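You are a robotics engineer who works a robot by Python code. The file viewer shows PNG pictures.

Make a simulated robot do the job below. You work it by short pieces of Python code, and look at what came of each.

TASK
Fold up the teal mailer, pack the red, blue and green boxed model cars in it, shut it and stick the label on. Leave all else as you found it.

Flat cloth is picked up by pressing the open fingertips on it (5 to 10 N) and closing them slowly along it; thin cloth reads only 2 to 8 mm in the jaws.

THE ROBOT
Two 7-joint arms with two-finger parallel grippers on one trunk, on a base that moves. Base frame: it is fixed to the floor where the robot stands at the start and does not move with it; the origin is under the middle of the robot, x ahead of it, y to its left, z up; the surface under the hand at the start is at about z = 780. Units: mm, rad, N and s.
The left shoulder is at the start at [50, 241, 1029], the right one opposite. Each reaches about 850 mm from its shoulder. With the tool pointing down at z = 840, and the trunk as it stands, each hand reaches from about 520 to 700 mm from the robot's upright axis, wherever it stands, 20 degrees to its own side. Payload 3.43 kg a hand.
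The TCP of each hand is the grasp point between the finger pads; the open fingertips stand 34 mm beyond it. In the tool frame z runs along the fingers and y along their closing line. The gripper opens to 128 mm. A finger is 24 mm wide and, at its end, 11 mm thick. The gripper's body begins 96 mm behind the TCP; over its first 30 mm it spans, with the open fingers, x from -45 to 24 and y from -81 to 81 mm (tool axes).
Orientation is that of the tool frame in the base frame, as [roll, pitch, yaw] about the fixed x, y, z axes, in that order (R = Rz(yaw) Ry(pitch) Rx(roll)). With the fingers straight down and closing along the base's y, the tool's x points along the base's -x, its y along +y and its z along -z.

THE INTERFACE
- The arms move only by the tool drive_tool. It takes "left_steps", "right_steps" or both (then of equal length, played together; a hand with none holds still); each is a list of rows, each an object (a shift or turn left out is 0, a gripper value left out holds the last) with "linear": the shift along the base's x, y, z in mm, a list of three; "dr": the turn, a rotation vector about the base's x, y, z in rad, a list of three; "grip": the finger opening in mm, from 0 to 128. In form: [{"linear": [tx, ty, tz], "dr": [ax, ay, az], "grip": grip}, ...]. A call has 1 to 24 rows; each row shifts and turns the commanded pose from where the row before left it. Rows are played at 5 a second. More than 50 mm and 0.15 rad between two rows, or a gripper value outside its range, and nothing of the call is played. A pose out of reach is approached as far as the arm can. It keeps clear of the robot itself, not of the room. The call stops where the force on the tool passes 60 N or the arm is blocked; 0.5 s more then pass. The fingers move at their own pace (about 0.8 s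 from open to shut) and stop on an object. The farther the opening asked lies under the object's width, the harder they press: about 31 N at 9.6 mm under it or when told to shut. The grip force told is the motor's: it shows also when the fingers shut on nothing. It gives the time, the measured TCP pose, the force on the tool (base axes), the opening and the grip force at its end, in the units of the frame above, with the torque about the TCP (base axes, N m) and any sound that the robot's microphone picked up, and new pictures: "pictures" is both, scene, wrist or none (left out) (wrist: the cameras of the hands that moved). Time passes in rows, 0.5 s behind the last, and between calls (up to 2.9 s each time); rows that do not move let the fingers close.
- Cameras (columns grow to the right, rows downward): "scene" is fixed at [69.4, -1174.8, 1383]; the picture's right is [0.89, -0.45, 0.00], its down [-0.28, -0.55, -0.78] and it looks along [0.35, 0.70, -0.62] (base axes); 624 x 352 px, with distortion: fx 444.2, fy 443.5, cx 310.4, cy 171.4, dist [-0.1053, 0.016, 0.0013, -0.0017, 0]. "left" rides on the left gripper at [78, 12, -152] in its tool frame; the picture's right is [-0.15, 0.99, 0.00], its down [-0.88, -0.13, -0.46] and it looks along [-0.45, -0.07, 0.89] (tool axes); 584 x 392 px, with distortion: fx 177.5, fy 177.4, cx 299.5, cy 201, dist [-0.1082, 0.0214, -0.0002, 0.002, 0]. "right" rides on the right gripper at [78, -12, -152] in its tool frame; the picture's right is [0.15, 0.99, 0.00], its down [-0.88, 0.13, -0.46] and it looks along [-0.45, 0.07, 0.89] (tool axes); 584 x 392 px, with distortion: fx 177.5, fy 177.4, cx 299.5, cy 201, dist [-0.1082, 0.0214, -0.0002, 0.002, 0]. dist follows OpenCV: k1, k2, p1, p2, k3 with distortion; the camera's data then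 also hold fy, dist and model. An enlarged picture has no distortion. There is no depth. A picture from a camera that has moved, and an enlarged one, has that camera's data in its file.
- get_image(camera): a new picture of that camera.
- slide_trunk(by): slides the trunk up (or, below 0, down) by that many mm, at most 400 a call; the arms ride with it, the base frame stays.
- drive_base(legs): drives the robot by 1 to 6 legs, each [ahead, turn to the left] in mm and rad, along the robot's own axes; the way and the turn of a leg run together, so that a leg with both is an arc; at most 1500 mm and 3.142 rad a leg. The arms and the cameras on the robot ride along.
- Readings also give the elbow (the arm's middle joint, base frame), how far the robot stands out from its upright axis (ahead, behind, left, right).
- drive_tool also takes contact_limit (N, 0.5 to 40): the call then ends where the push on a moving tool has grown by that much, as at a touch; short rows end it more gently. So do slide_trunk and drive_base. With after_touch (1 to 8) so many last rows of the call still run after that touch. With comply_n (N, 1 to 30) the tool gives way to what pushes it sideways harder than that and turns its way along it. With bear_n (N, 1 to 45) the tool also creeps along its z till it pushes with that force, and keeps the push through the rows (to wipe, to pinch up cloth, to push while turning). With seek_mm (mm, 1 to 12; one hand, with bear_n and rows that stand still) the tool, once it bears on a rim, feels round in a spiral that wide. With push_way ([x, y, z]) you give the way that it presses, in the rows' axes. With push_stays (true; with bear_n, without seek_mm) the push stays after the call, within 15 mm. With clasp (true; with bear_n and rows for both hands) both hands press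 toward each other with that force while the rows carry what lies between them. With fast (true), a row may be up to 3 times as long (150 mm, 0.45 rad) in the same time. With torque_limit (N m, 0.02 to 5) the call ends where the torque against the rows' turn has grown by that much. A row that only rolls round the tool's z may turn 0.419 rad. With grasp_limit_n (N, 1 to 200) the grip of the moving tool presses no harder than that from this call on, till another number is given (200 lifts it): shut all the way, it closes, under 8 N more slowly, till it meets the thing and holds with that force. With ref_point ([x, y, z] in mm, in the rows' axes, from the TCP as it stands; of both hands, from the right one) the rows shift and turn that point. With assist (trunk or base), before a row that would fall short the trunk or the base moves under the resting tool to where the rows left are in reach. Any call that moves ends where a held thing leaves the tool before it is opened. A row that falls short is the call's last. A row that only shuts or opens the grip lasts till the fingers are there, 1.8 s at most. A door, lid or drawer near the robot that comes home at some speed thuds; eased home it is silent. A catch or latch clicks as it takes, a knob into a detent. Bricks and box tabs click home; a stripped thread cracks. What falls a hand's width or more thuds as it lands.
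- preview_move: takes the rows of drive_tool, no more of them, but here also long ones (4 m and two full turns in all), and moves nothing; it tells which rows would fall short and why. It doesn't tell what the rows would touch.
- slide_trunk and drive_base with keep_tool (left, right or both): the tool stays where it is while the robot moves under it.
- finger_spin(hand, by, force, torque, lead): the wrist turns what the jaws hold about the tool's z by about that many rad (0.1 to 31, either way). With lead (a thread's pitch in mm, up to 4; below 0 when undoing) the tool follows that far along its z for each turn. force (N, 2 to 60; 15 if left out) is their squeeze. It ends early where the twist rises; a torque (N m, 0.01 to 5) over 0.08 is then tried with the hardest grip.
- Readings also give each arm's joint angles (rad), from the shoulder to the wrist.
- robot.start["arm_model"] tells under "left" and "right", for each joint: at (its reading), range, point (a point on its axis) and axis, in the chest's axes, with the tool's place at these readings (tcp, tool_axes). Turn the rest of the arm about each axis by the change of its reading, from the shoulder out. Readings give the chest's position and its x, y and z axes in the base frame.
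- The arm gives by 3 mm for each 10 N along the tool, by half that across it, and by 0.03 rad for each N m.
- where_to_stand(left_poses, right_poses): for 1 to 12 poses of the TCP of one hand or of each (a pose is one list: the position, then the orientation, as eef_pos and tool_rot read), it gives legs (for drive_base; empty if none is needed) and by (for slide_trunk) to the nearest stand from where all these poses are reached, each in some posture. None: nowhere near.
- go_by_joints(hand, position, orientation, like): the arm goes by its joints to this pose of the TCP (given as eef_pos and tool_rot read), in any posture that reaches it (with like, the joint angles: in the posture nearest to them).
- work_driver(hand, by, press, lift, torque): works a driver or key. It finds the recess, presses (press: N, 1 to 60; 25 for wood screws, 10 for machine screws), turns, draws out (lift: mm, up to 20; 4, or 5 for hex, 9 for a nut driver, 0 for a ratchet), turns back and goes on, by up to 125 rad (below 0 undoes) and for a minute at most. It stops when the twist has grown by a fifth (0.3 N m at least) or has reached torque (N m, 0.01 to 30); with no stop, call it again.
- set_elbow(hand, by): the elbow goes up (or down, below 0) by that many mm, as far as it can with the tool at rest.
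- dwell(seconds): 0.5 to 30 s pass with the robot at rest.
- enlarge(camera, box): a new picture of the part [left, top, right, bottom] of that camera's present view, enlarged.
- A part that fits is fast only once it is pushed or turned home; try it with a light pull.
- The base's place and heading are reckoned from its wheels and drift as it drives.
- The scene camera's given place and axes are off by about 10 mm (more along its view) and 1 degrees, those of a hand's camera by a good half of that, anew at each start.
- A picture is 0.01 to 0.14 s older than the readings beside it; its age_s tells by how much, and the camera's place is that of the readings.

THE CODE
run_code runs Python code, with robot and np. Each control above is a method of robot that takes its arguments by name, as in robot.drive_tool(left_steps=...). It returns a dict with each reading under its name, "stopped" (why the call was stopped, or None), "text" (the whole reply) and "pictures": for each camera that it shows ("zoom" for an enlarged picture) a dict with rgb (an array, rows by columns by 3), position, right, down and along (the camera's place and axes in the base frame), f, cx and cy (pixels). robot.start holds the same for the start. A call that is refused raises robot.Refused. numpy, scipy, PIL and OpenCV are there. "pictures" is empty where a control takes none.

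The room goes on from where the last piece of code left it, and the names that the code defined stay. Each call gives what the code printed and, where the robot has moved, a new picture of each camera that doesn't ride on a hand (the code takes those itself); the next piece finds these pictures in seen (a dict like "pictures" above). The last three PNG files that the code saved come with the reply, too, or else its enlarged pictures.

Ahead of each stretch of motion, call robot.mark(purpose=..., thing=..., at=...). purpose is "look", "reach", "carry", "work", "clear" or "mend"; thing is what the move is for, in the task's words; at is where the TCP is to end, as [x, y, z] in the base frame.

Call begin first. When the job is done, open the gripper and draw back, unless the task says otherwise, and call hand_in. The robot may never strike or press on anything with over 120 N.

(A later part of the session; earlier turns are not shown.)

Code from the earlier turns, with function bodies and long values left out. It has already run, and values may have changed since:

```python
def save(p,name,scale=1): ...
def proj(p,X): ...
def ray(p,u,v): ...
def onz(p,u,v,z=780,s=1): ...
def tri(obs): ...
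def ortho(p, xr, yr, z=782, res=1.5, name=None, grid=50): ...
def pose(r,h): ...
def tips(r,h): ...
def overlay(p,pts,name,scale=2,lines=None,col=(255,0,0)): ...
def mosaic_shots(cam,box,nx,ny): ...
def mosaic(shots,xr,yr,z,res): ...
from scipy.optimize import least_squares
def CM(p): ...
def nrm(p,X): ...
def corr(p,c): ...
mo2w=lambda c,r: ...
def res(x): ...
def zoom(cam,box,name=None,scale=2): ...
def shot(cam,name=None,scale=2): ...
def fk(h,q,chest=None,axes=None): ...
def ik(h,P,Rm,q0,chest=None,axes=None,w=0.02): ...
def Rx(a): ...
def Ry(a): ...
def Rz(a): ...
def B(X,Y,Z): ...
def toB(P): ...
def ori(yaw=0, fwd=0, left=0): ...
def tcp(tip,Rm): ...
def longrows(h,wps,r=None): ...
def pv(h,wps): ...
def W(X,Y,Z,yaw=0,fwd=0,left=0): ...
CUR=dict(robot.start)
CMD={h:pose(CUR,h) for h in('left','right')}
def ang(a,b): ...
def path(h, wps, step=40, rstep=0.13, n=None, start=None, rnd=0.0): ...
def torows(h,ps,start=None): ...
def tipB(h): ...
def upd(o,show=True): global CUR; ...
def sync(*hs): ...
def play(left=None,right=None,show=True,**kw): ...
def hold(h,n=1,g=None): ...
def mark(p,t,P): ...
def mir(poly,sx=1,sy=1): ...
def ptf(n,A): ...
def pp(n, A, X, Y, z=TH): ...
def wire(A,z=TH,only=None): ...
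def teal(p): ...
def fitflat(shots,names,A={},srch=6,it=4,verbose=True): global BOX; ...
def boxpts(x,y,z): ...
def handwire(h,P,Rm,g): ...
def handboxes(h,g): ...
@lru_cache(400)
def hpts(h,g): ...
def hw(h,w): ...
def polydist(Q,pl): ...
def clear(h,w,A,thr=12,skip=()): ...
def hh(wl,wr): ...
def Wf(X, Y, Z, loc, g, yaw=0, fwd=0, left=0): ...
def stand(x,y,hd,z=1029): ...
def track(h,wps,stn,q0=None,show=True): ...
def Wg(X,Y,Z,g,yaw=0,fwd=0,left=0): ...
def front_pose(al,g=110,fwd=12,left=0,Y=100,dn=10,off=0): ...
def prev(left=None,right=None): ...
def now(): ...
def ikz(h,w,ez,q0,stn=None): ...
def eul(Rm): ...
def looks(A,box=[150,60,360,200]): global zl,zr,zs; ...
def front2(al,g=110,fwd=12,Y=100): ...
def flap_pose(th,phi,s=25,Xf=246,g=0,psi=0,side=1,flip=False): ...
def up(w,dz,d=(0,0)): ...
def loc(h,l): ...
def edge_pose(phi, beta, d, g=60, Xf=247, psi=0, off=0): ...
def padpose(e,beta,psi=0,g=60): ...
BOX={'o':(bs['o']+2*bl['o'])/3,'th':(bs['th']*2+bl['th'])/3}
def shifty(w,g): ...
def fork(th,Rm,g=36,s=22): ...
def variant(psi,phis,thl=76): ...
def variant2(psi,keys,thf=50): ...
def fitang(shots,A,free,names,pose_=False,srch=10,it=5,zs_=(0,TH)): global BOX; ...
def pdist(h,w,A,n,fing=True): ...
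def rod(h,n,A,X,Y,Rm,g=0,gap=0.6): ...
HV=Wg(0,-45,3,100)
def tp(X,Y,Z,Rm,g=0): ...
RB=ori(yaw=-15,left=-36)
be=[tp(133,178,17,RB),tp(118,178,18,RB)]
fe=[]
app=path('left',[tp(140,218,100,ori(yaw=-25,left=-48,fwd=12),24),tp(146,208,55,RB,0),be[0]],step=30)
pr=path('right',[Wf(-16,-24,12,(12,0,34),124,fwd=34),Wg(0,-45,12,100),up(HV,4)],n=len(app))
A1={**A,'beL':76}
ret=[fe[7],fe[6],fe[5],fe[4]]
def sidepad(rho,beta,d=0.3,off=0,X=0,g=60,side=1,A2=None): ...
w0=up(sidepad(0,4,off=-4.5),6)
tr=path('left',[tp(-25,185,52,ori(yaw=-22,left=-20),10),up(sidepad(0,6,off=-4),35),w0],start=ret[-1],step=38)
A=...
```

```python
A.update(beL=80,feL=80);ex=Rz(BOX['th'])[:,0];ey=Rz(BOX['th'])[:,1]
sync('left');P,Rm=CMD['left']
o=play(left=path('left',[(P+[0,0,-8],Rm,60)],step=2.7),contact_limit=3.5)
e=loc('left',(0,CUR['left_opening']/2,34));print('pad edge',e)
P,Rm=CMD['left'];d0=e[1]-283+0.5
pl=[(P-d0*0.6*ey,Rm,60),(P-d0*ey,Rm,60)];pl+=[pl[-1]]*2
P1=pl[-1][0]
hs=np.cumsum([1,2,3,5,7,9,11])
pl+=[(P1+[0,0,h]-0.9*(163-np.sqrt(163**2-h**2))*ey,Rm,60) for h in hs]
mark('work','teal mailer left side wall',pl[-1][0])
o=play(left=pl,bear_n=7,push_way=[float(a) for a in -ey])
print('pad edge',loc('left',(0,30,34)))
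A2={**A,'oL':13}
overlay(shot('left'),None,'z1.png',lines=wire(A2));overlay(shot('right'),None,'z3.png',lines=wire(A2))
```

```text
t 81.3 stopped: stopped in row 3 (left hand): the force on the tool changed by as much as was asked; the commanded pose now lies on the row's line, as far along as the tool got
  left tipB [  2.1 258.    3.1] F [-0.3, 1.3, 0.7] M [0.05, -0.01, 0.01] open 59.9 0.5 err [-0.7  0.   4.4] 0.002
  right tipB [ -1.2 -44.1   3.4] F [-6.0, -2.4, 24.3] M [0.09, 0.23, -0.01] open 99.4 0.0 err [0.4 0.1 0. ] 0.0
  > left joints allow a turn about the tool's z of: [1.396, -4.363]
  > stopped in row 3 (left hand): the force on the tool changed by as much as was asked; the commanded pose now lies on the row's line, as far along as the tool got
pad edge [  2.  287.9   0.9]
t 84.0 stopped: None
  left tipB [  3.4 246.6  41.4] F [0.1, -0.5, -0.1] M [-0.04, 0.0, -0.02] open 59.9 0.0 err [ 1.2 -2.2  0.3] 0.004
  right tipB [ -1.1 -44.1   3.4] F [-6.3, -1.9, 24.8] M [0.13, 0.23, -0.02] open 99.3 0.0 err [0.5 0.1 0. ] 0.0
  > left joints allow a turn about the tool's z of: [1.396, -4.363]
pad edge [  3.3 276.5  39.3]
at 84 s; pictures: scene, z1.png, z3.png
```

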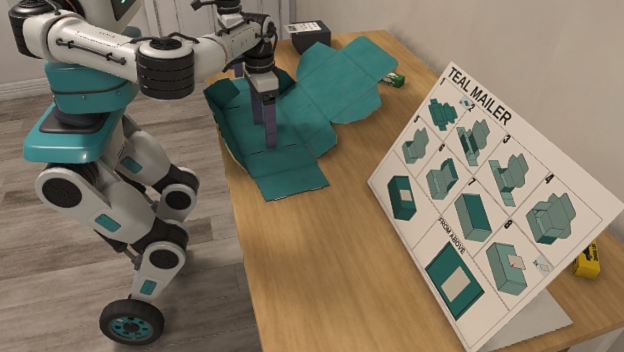

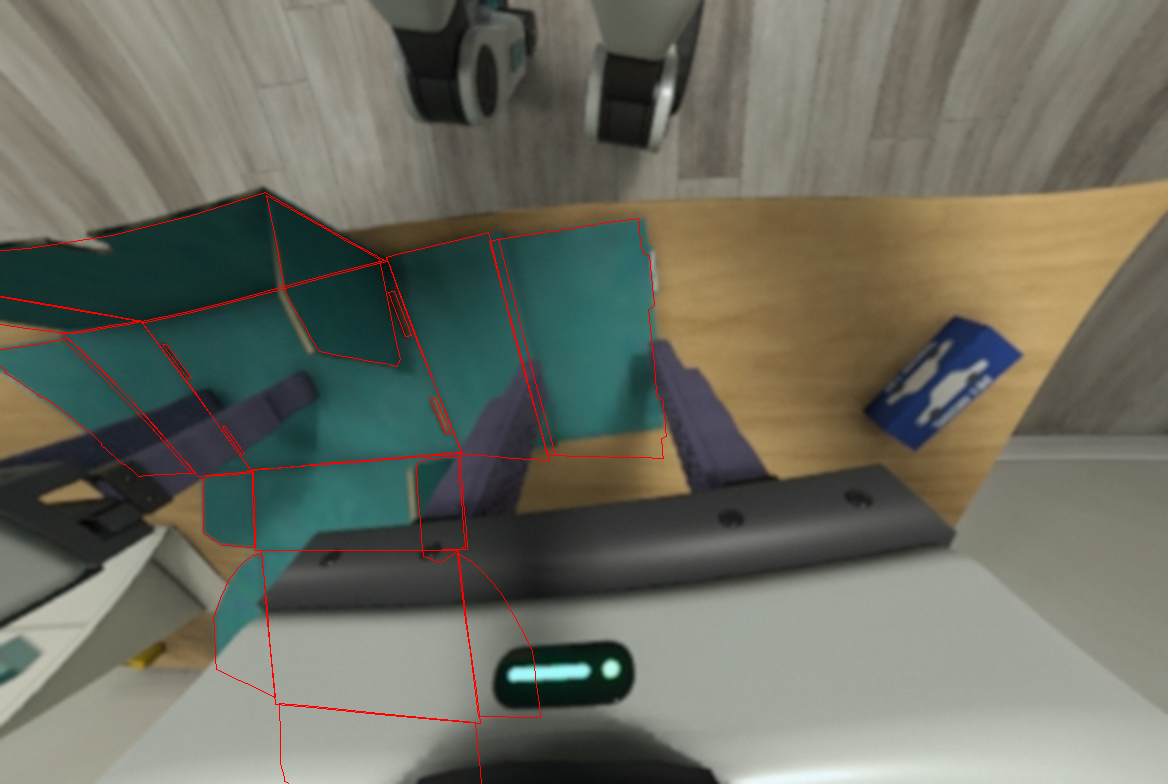

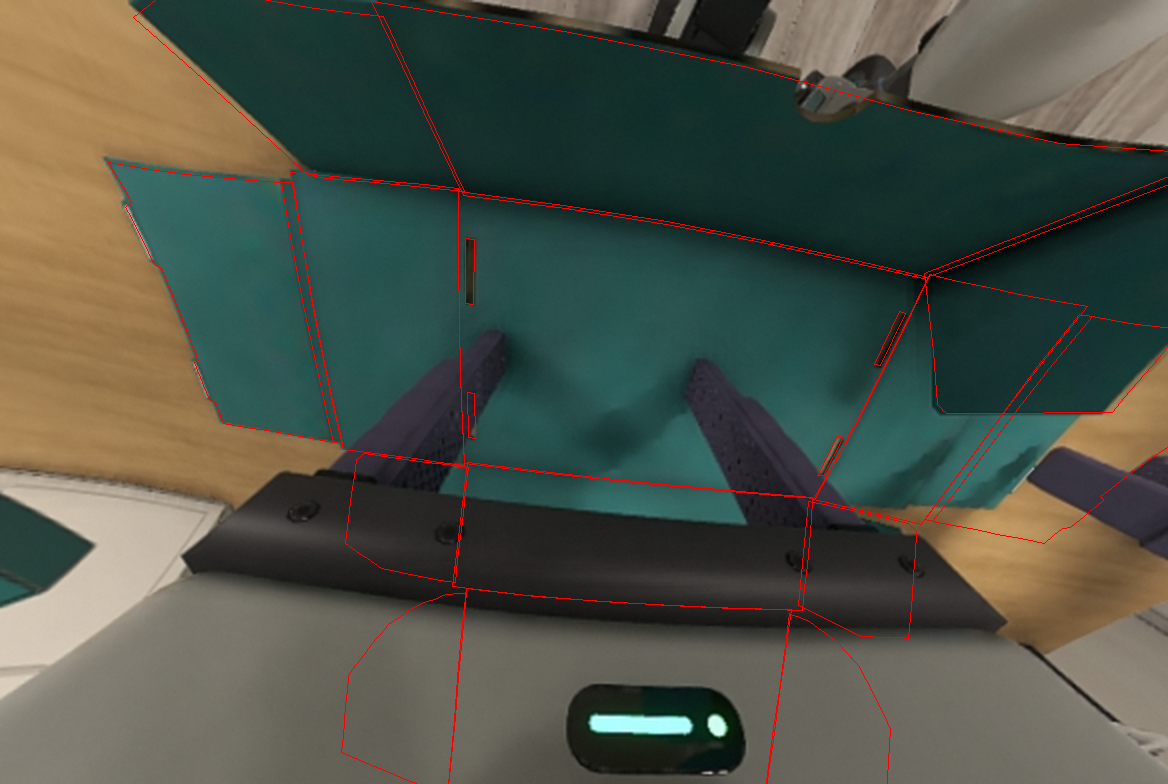

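```python
zl=zoom('left',[230,90,380,240],'z1.png');zr=zoom('right',[440,190,584,286],'z2.png');zs=zoom('scene',[195,55,265,105],'z3.png')
A3=fitang([zl,zr,zs],A,['oL','iL'],['oL','iL'],srch=5)
overlay(zr,None,'z2.png',lines=wire(A));overlay(zl,None,'z1.png',lines=wire(A))
print(o['text'])
```

```text
75 pts med 0.4 {'front': 60.3, 'back': 33.1, 'dL': 21.7, 'lid': -1.8, 'tuck': 2.9, 'dR': 1.0, 'beL': 80.0, 'feL': 80.0, 'oL': 0.9, 'iL': -1.4} {'o': array([ 368.5, -245. ,  780. ]), 'th': np.float64(-4.256671794939779)}
time: 84.0
left_eef_pos: [390.4, 3.0, 855.3]
left_tool_rot: [-3.071, -0.001, 3.068]
left_ft_force: [0.1, -0.5, -0.1]
left_moment: [-0.04, 0.0, -0.02]
left_opening: 59.9
left_grasp_force: 0.0
left_joint angles: [1.747, 0.794, -1.854, 2.18, -1.564, 1.304, -1.463]
left_elbow: [426.4, 312.8, 1148.4]
right_eef_pos: [364.1, -288.9, 817.4]
right_tool_rot: [-3.141, 0.002, 3.067]
right_ft_force: [-6.3, -1.9, 24.8]
right_still pressing with: 25
right_moment: [0.13, 0.23, -0.02]
right_opening: 99.3
right_grasp_force: 0.0
right_joint angles: [1.473, 0.6, -1.644, 1.772, 1.466, -1.463, 0.873]
right_elbow: [143.9, -491.3, 1086.4]
left joints allow a turn about the tool's z of: [1.396, -4.363]
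trunk travel left (down, up): [-285.0, 116.0]
robot x, y, heading: [1.1, -2.2, -0.378]
stands out: [494.0, 280.0, 515.0, 460.0]
chest position: [-0.4, 1.3, 1113.1]
chest axes: [[0.9271, -0.3749, 0.0022], [0.3749, 0.9271, -0.0002], [-0.002, 0.001, 1.0]]
at 84 s; pictures: z3.png, z2.png, z1.png
```

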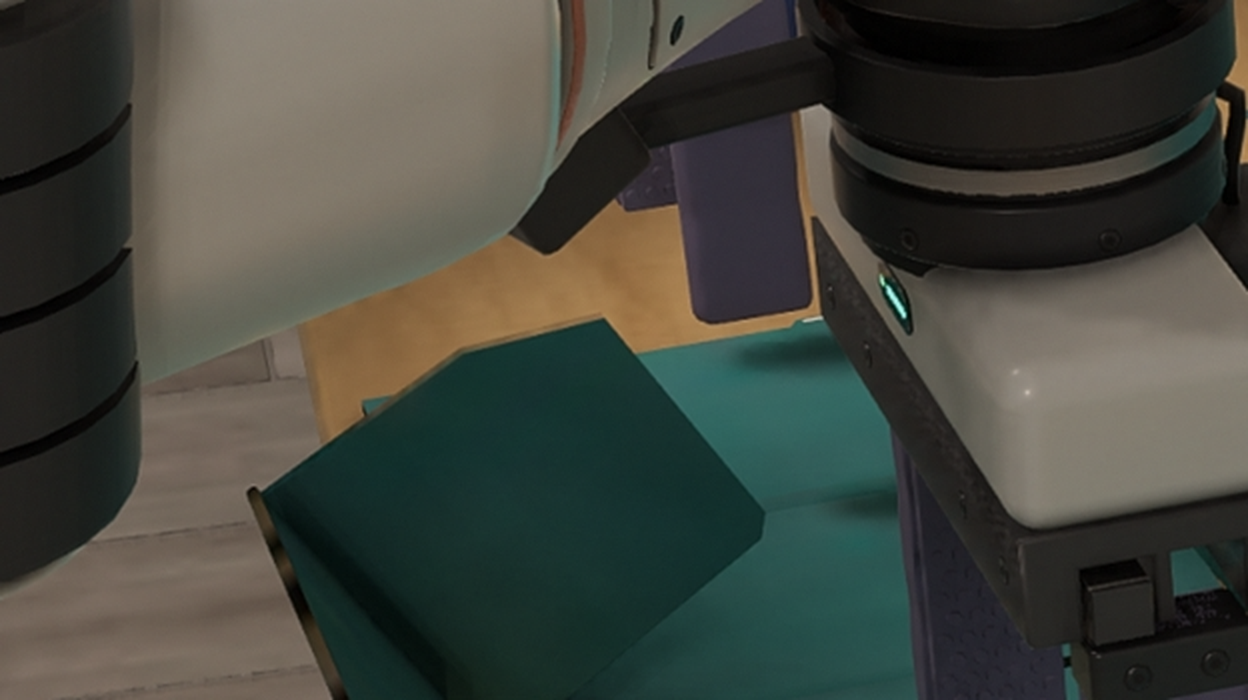

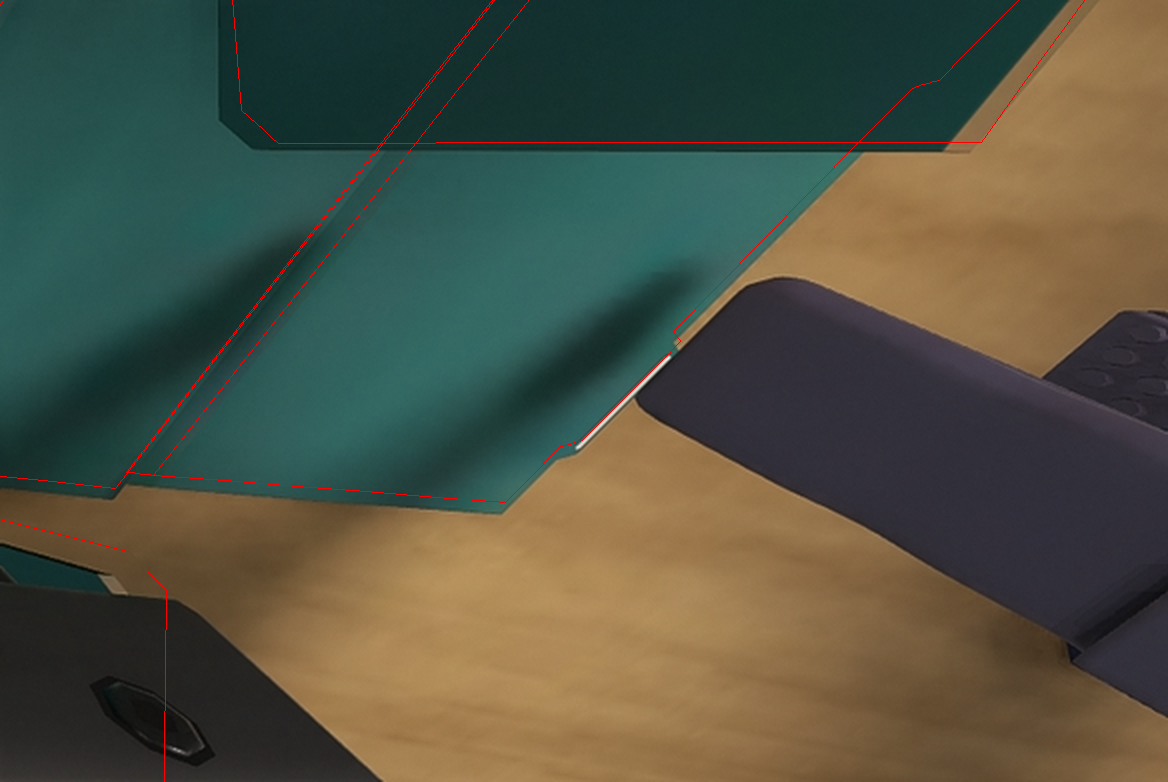

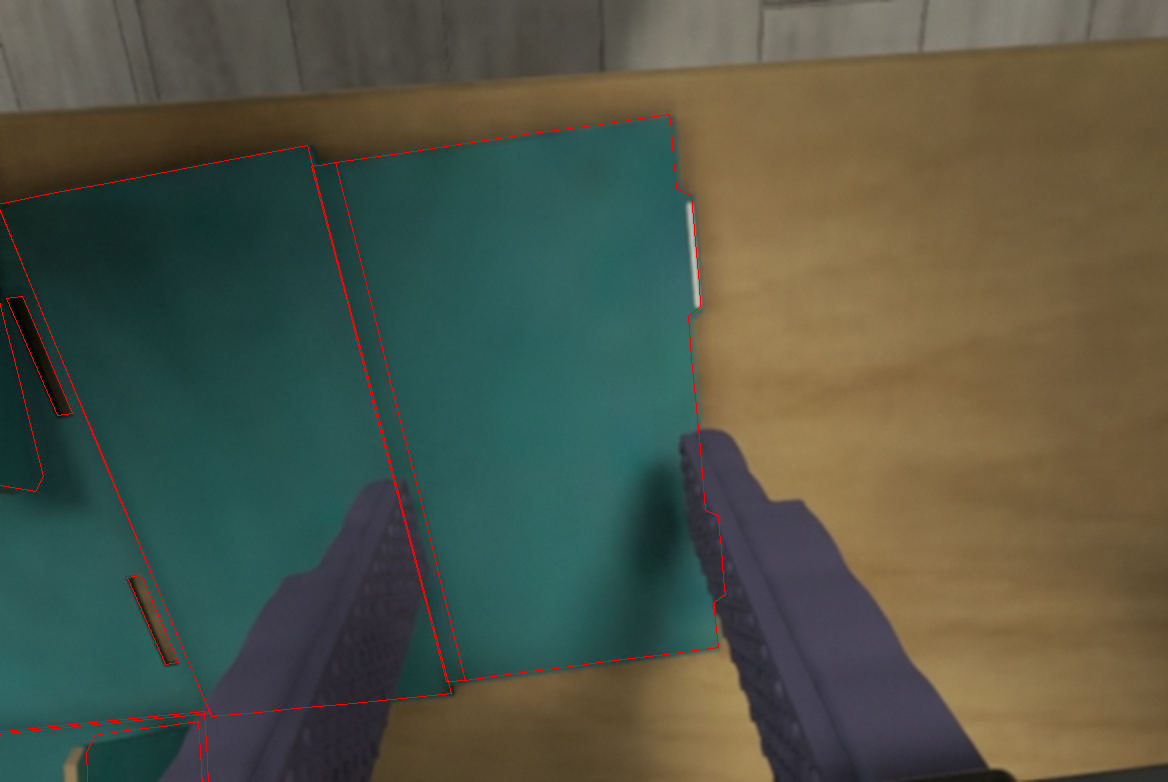

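```python
w0=up(sidepad(0,4,off=-4),4.5)
mark('mend','teal mailer left side wall',w0[0])
o=play(left=path('left',[up(sidepad(0,4,off=-4),20),w0],step=18),show=False)
sync('left');P,Rm=CMD['left'];e=loc('left',(0,30,34))
o=play(left=path('left',[(P+[0,0,-e[2]-2.5],Rm,60)],step=2.5),contact_limit=3.5,show=False)
e=loc('left',(0,30,34));print('pad edge',e,o['stopped'])
P,Rm=CMD['left'];d0=e[1]-283+1.5
pl=[(P-d0*0.6*ey,Rm,60),(P-d0*ey,Rm,60)];pl+=[pl[-1]]*3
mark('work','teal mailer left side wall',P+[0,-8,10])
o=play(left=pl,bear_n=10,push_way=[float(a) for a in -ey])
e=loc('left',(0,30,34));print('pad edge',e)
if CUR['left_ft_force'][1]>6 and e[1]>278:
    P,Rm=CMD['left'];hs=np.cumsum([1,1.5,2,2.5,3])
    o=play(left=[(P+[0,0,h]-(h*h/150+0.05*h)*ey,Rm,60) for h in hs],bear_n=10,push_way=[float(a) for a in -ey])
    print('pad edge',loc('left',(0,30,34)))
zr=zoom('right',[440,190,584,286]);overlay(zr,None,'z2.png',lines=wire(A))
zl=zoom('left',[230,90,380,240]);overlay(zl,None,'z1.png',lines=wire(A))
```

```text
pad edge [ -1.  288.2  -0. ] stopped in row 3 (left hand): the force on the tool changed by as much as was asked; the commanded pose now lies on the row's line, as far along as the tool got
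t 87.3 stopped: None
  left tipB [  0.2 252.3   2.8] F [1.3, 10.7, 1.6] M [0.4, 0.01, -0.06] open 62.0 5.4 err [ 1.1 -0.1  0.8] 0.021
  right tipB [ -1.1 -44.1   3.4] F [-5.0, -3.1, 24.2] M [0.15, 0.24, 0.05] open 99.3 0.2 err [0.5 0.1 0. ] 0.001
  > left_mean force: [1.78, 11.77, 1.86]
  > right_mean force: [-5.41, -3.87, 24.31]
  > left joints allow a turn about the tool's z of: [1.571, -4.363]
pad edge [  0.1 282.3   1.4]
t 88.7 stopped: None
  left tipB [  0.4 251.8  11.1] F [1.1, 11.0, 0.4] M [0.39, -0.09, -0.07] open 61.9 5.0 err [ 0.3  0.9 -1.7] 0.005
  right tipB [ -1.1 -44.2   3.4] F [-5.2, -3.4, 23.9] M [0.14, 0.2, 0.09] open 99.3 0.1 err [0.5 0.  0. ] 0.001
  > left joints allow a turn about the tool's z of: [1.571, -4.363]
pad edge [  0.3 281.8   9.5]
at 89 s; pictures: scene, z2.png, z1.png
```

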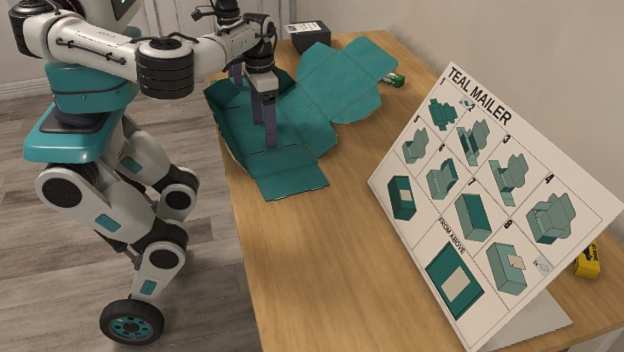

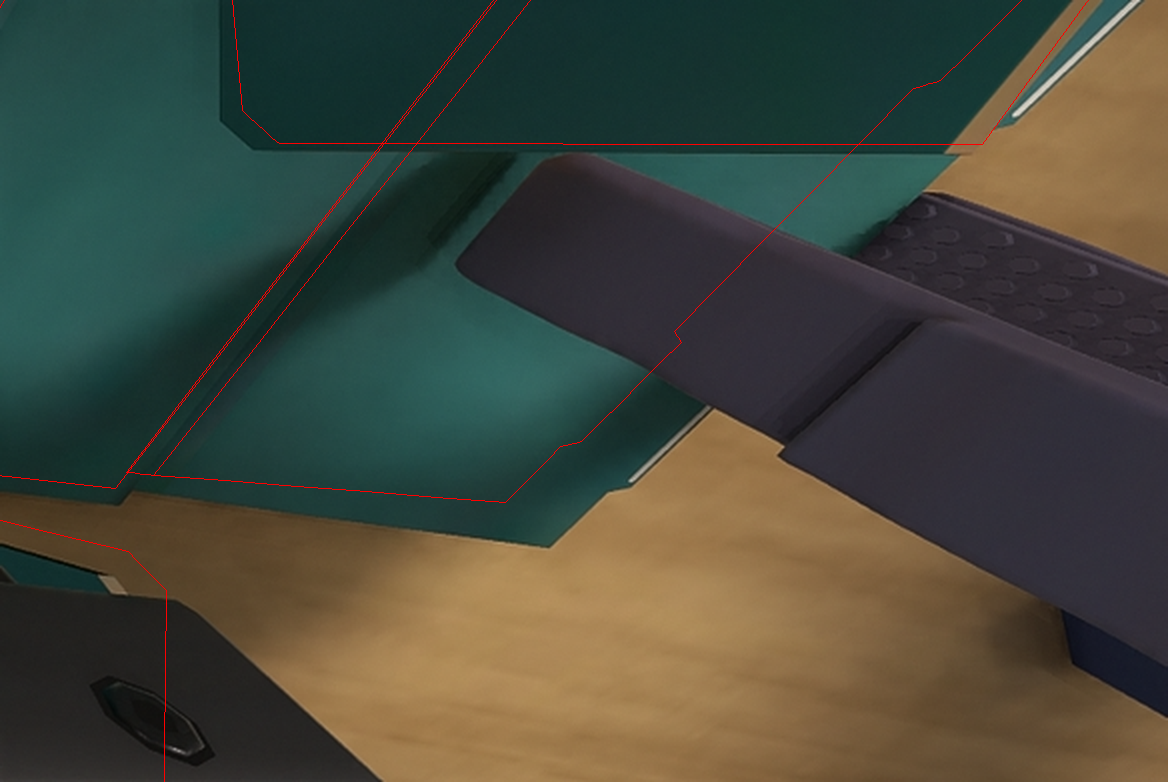

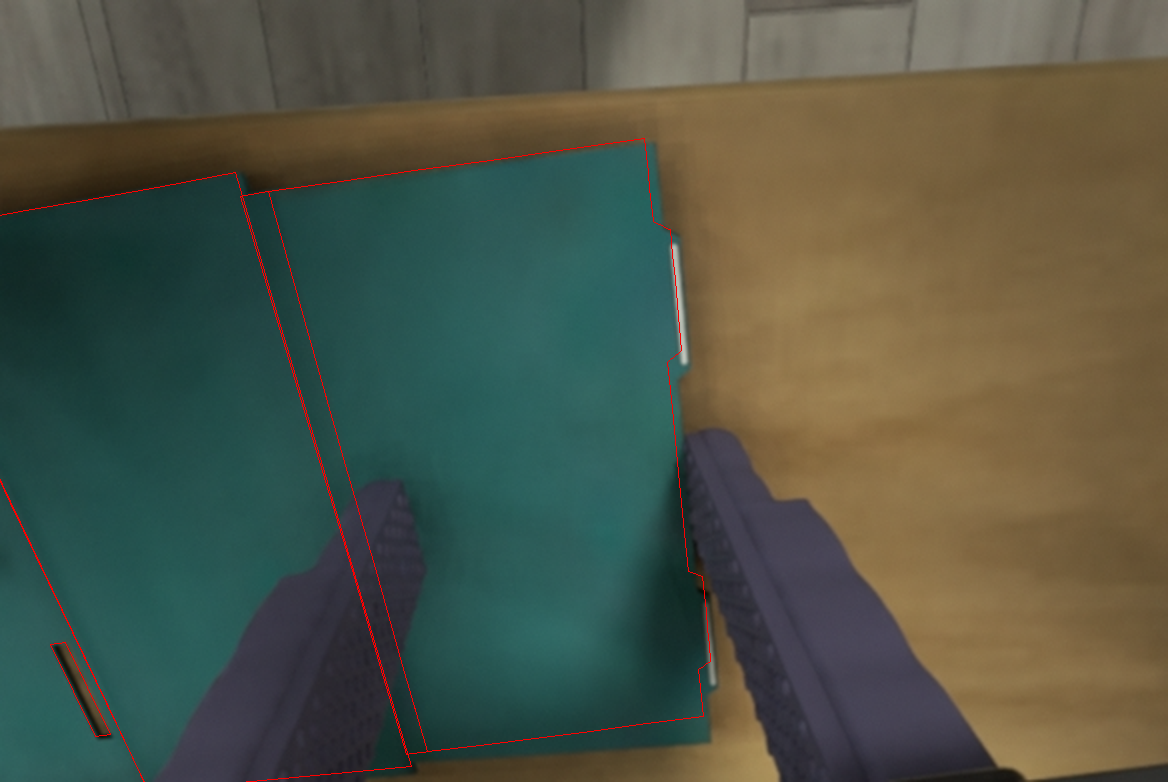

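```python
P,Rm=CMD['left'];h0=8.5;f=lambda h:82-np.sqrt(82**2-h*h)
hs=np.cumsum([3,4,5,5,6,6,6])
pl=[(P+[0,0,h]-(f(h0+h)-f(h0))*ey,Rm,60) for h in hs]
mark('work','teal mailer left side wall',pl[-1][0])
o=play(left=pl,bear_n=9,push_way=[float(a) for a in -ey])
e=loc('left',(0,30,34));print('pad edge',e)
if CUR['left_ft_force'][1]>2:
    def padp(e,beta,side=1,g=60):
        Rm=ori(left=-side*beta);return B(*e)-Rm@np.array([0,side*g/2,34]),Rm,g
    pl=[padp(e+np.array([0,-0.75,1.0])*k*1.5,4+6.2*k) for k in range(1,6)]
    o=play(left=pl,bear_n=4,push_way=[float(a) for a in -ey])
    print('pad edge',loc('left',(0,30,34)))
zr=zoom('right',[420,170,584,320]);overlay(zr,None,'z2.png',lines=wire({**A,'sL':20,'iL':20}))
zl=shot('left');overlay(zl,None,'z1.png',lines=wire({**A,'sL':20,'iL':20}))
```

```text
t 90.6 stopped: None
  left tipB [ -1.4 240.3  47.9] F [-0.2, 0.5, -0.2] M [-0.02, -0.01, -0.03] open 59.8 0.1 err [-1.8  1.2  1.7] 0.017
  right tipB [ -1.1 -44.2   3.4] F [-5.3, -3.2, 25.3] M [0.06, 0.22, 0.02] open 99.3 0.1 err [0.5 0.  0. ] 0.001
  > left joints allow a turn about the tool's z of: [1.571, -4.363]
pad edge [ -1.5 270.2  45.8]
at 91 s; pictures: scene, z2.png, z1.png
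```

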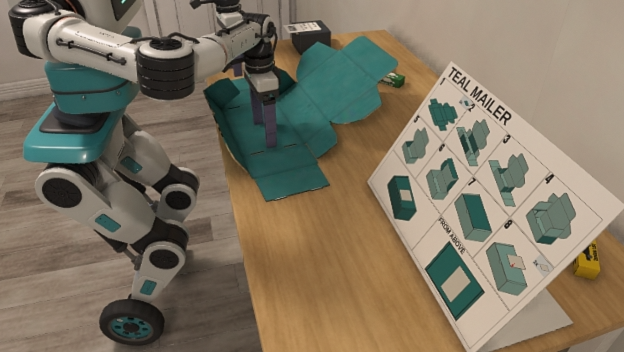

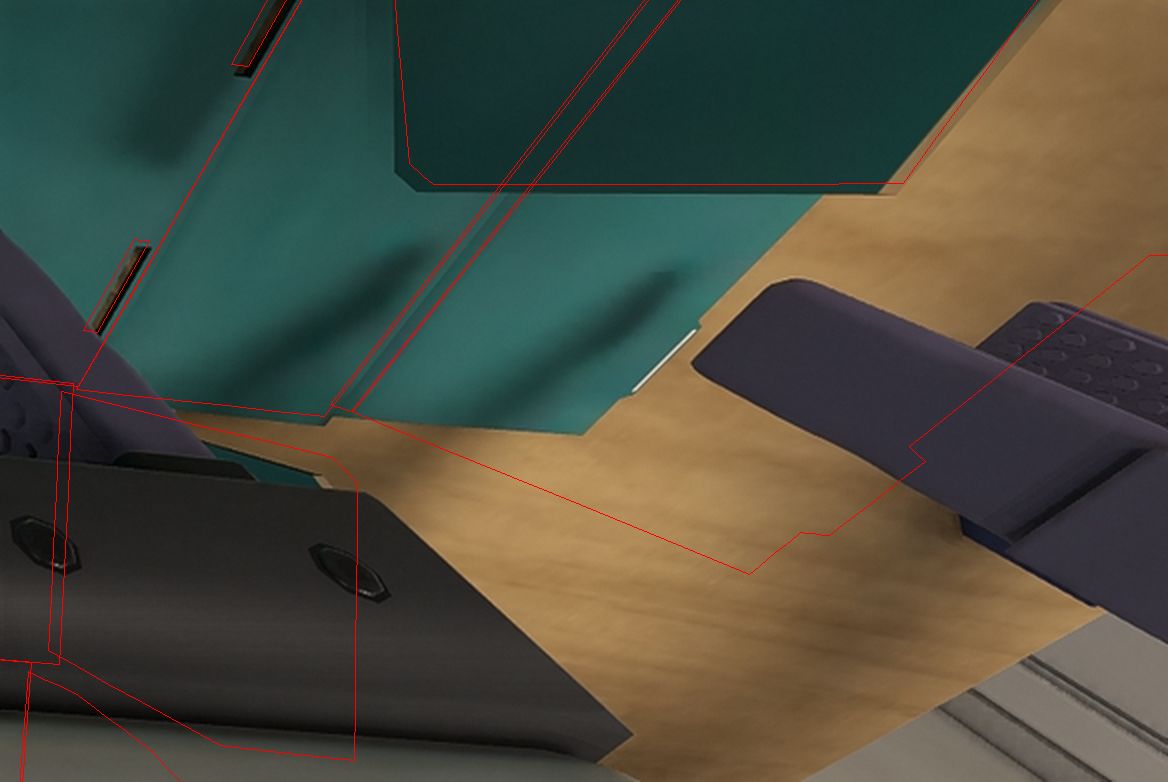

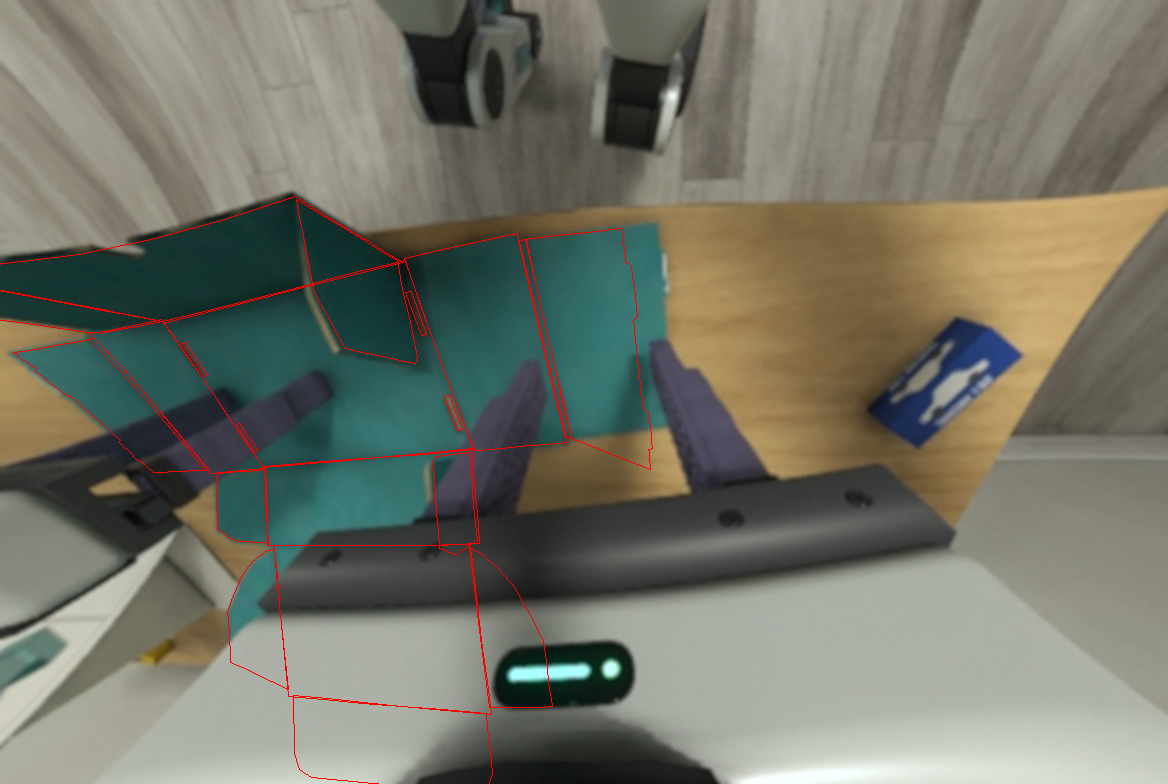

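```python
# measure the table edge
zl=shot('left');zs=zoom('scene',[190,40,270,352]);
E=[onz(zl,u,v,780,2) for u,v in[(500,213),(800,204),(1100,194)]];print(E)
P,Rm=CMD['right'];c=BOX['o']
def xf(s):
    Rr=Rz(-6*s);return c+s*np.array([-56,12,0])+Rr@(P-c),Rr@Rm,100
pr=[xf(s) for s in np.linspace(0,1,9)[1:]]
if prev(right=pr):
    mark('mend','teal mailer',pr[-1][0])
    o=play(right=pr)
    BOX={'o':c+[-56,12,0],'th':BOX['th']-6}
    zl=shot('left');zs=zoom('scene',[150,20,400,200])
    overlay(zl,None,'z1.png',lines=wire(A));overlay(zs,None,'z2.png',lines=wire(A))
```

```text
[array([291.9, -48. , 780. ]), array([327.1, 128. , 780. ]), array([356.7, 298.2, 780. ])]
8 rows: every row is in reach
t 92.7 stopped: None
  left tipB [ -0.1 239.9  47.9] F [-0.8, 0.3, 0.5] M [-0.03, 0.02, 0.01] open 59.8 0.1 err [ 1.3 -0.5  0. ] 0.002
  right tipB [-53.  -35.6   2.5] F [9.1, -3.2, 24.7] M [-0.02, -0.07, 0.24] open 99.3 0.0 err [ 9.2 -0.3 -0.9] 0.024
  > right joints allow a turn about the tool's z of: [1.92, -4.014]
at 93 s; pictures: scene, z1.png, z2.png
```

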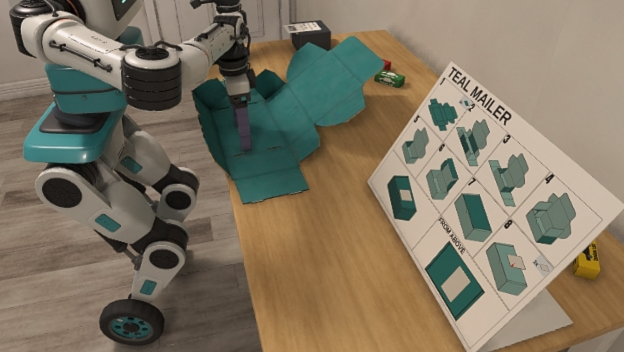

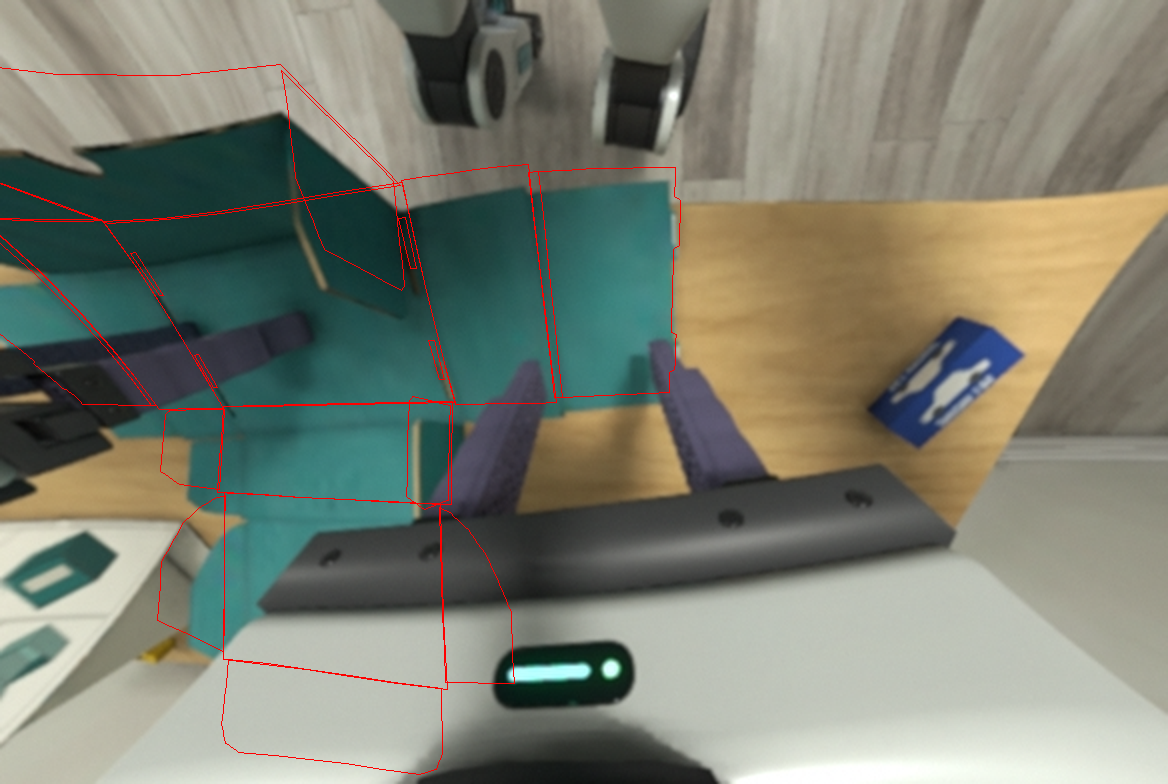

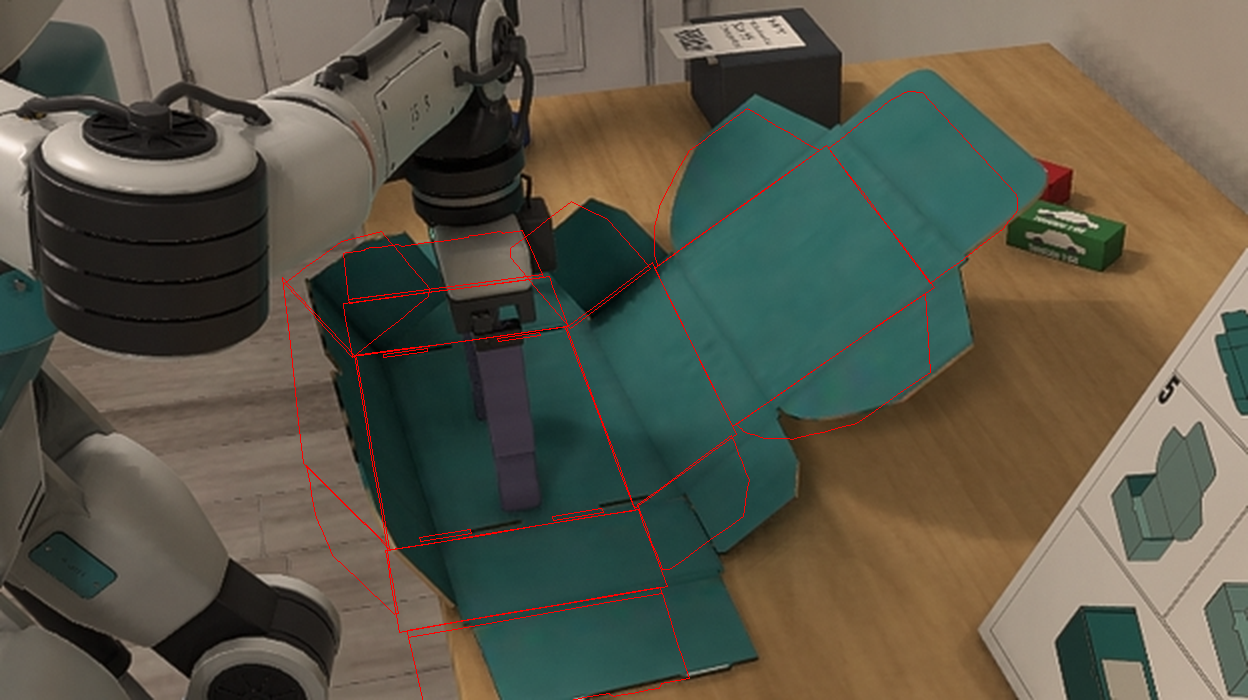

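```python
BOX={'o':np.array([335.,-240,780]),'th':-6.5}
SS=[zoom('scene',b) for b in([185,50,300,130],[205,130,340,215],[260,10,400,90],[260,70,400,160])]
A=fitang(SS+[zl],A,['back','front'],['oL','oR','iL','iR','beR','feR','front','dL','dR','tuck'],pose_=True,srch=14,it=6)
overlay(zl,None,'z1.png',lines=wire(A));overlay(zs,None,'z2.png',lines=wire(A))
ex=Rz(BOX['th'])[:,0];ey=Rz(BOX['th'])[:,1]
def edgeX(Y): return least_squares(lambda X:B(X[0],Y,0)[0]-(301.5+0.186*B(X[0],Y,0)[1]),[0]).x[0]
print([(Y,round(edgeX(Y),1)) for Y in(283,200,120,0,-120,-200,-283)],tipB('right'),tipB('left'))
```

```text
312 pts med 0.46 {'front': 59.6, 'back': 34.7, 'dL': 21.7, 'lid': -1.8, 'tuck': 2.9, 'dR': 1.0, 'beL': 80.0, 'feL': 80.0} {'o': array([ 337.1, -235. ,  780. ]), 'th': np.float64(-7.0026830960456286)}
[(283, np.float64(-60.7)), (200, np.float64(-65.8)), (120, np.float64(-70.7)), (0, np.float64(-78.1)), (-120, np.float64(-85.5)), (-200, np.float64(-90.5)), (-283, np.float64(-95.6))] [-18.8 -44.2   2.5] [ 20.8 233.5  47.9]
at 93 s; pictures: z1.png, z2.png
```

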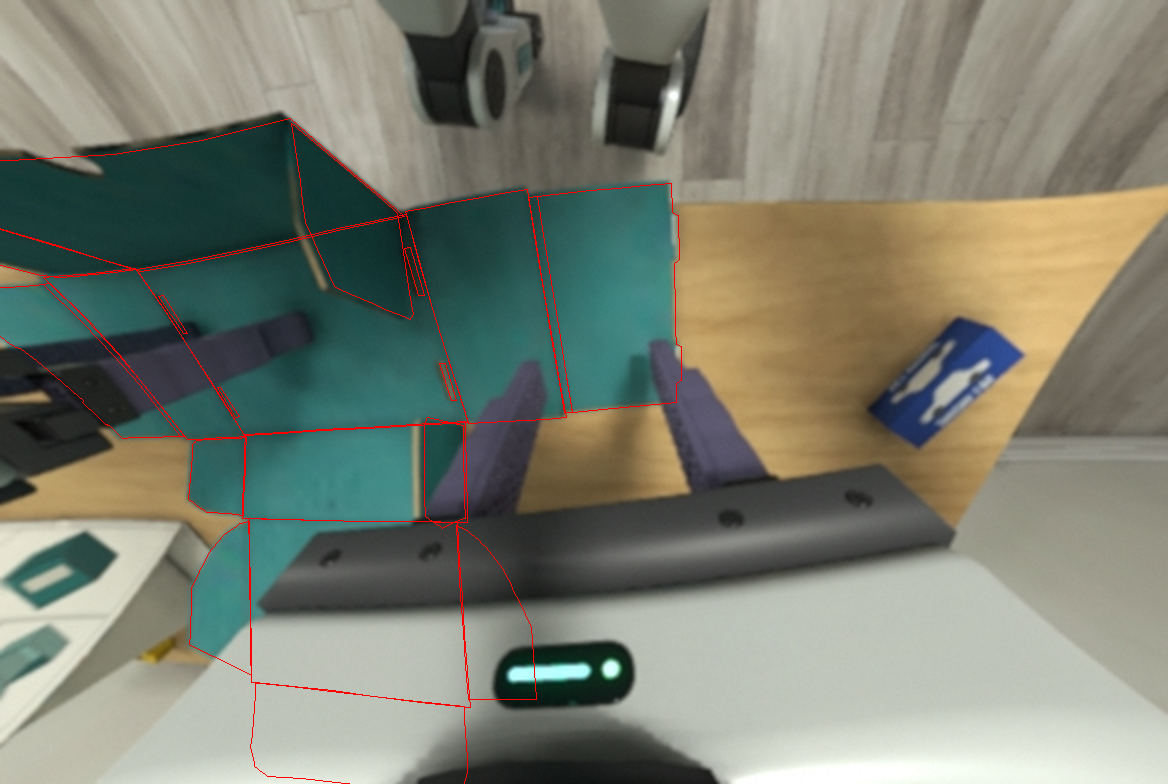

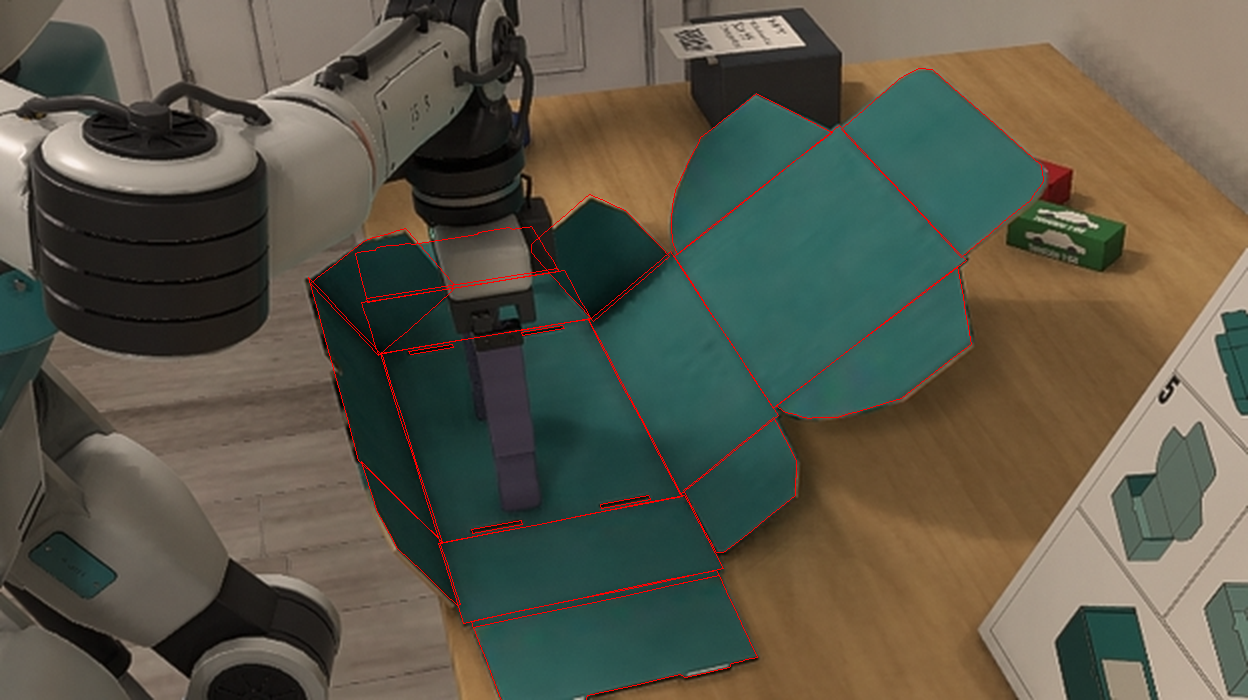

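```python
def hookp(Y,z,X,beta=35,fwd=-8,g=60,side=1,d=0):
    # the outer pad's point d from the tip is put at (X,Y,z)
    Rm=ori(fwd=fwd,left=-side*beta);return B(X,Y,z)-Rm@np.array([0,side*g/2,34-d]),Rm,g
def tablegap(h,w):
    X,ids=hw(h,w);m=X[:,2]<782
    return None if not m.any() else round(float(((301.5+0.186*X[m,1]-X[m,0])*0.983).min()),1)
sync('left')
h0=hookp(293,0,-77,d=20)
app=path('left',[hookp(300,40,-70,beta=26,fwd=-6,d=0),h0],step=30)
def hookarc(rho,X,d=22,beta=35,fwd=-8):
    e=pp('iL',{'oL':rho},0,283,0);return hookp(e[1],e[2],X,d=d,beta=beta,fwd=fwd)
lift=[hookarc(0,-77,20),hookarc(3,-77,21),hookarc(7,-76,22),hookarc(12,-72),hookarc(19,-69),hookarc(28,-68,24,fwd=-6),hookarc(39,-68,26,fwd=-3),hookarc(50,-68,26,fwd=0),hookarc(60,-68,26,30,0)]
print([tablegap('left',w) for w in app+lift]);print([clear('left',w,A,8) for w in app])
wr=(*pose(CUR,'right'),100);print(hh(lift[-1],wr),clear('left',lift[-1],{**A,'oL':60},25))
prev(left=app+lift)
zz=zoom('left',[290,75,380,135],'z1.png');overlay(zz,None,'z1.png',lines=wire(A)+[np.array([[301.5+0.186*y,y,780] for y in(0,60,120)])])
```

```text
[None, None, None, None, None, 4.5, 3.8, 5.0, 5.3, None, None, None, None, None, None]
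[{}, {}, {}, {}, {}, {}]
(105, 'tip-', 'body') {'iL': ('tip+', 0.0)}
15 rows: left hand would fall short: row 4, 13, 14 (row 4: joint 4 at its end (1 is at the shoulder); short by 12.0 mm and 0.052 rad; the last pose is in reach with the trunk moved by -50.0 mm; with assist the robot looks for a place from which the rows are in reach)
at 93 s; pictures: scene, z1.png
```

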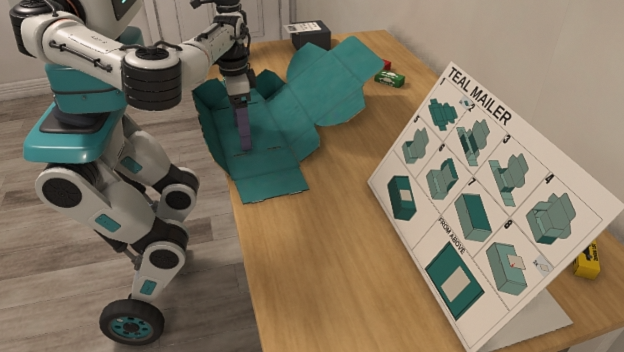

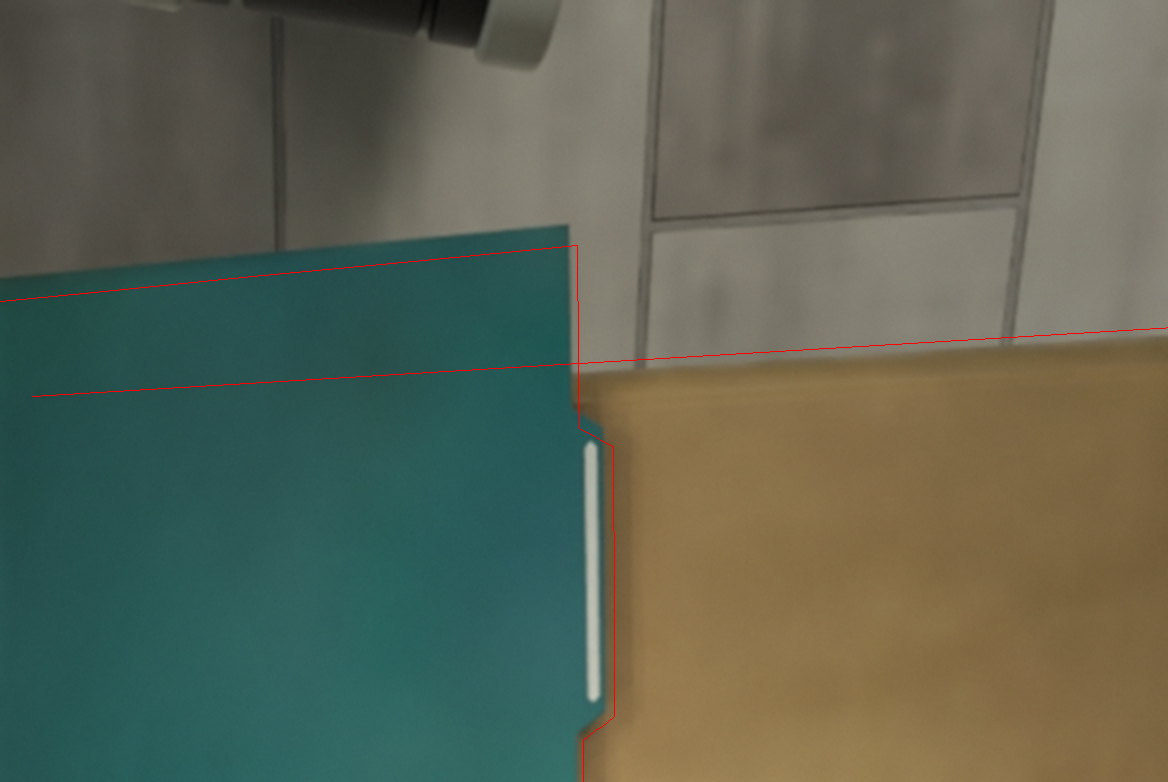

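```python
h0=hookp(293,0,-77,d=20,fwd=-14)
app=path('left',[hookp(300,40,-62,beta=26,fwd=-13,d=0),hookp(297,15,-76,beta=33,fwd=-14,d=12),h0],step=30)
lift=[hookarc(0,-77,20,fwd=-14),hookarc(3,-77,21,fwd=-14),hookarc(7,-76,22,fwd=-14),hookarc(12,-73,fwd=-14),hookarc(19,-70,fwd=-14),hookarc(28,-68,24,fwd=-14),hookarc(39,-66,26,fwd=-14),hookarc(50,-62,26,fwd=-13),hookarc(60,-58,26,30,-12)]
print([tablegap('left',w) for w in app+lift]);print([clear('left',w,A,8) for w in app])
if prev(left=app+lift):
    mark('reach','teal mailer left side wall',h0[0])
    o=play(left=app);print('pad',loc('left',(0,30,14)),'gap',tablegap('left',(*pose(CUR,'left'),60)))
    zz=zoom('left',[270,120,390,200]);overlay(zz,None,'z1.png',lines=wire(A))
```

```text
[None, None, None, None, 5.3, 3.3, 2.7, 5.3, 7.0, None, None, None, None, None, None]
[{}, {}, {}, {}, {}, {'table': ('fin+', 6.6)}]
15 rows: every row is in reach
t 94.6 stopped: None
  left tipB [-80.3 257.6   4.8] F [0.3, 0.0, -0.2] M [0.02, 0.01, 0.0] open 59.8 0.1 err [1.6 0.1 3.6] 0.003
  right tipB [-19.  -44.2   2.3] F [9.3, -2.8, 24.9] M [-0.07, -0.03, 0.11] open 99.3 0.0 err [ 9.1 -0.2 -1.1] 0.022
  > left joints allow a turn about the tool's z of: [0.698, -5.061]
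pad [-75.4 293.3   3.6] gap 2.5
at 95 s; pictures: scene, z1.png
```

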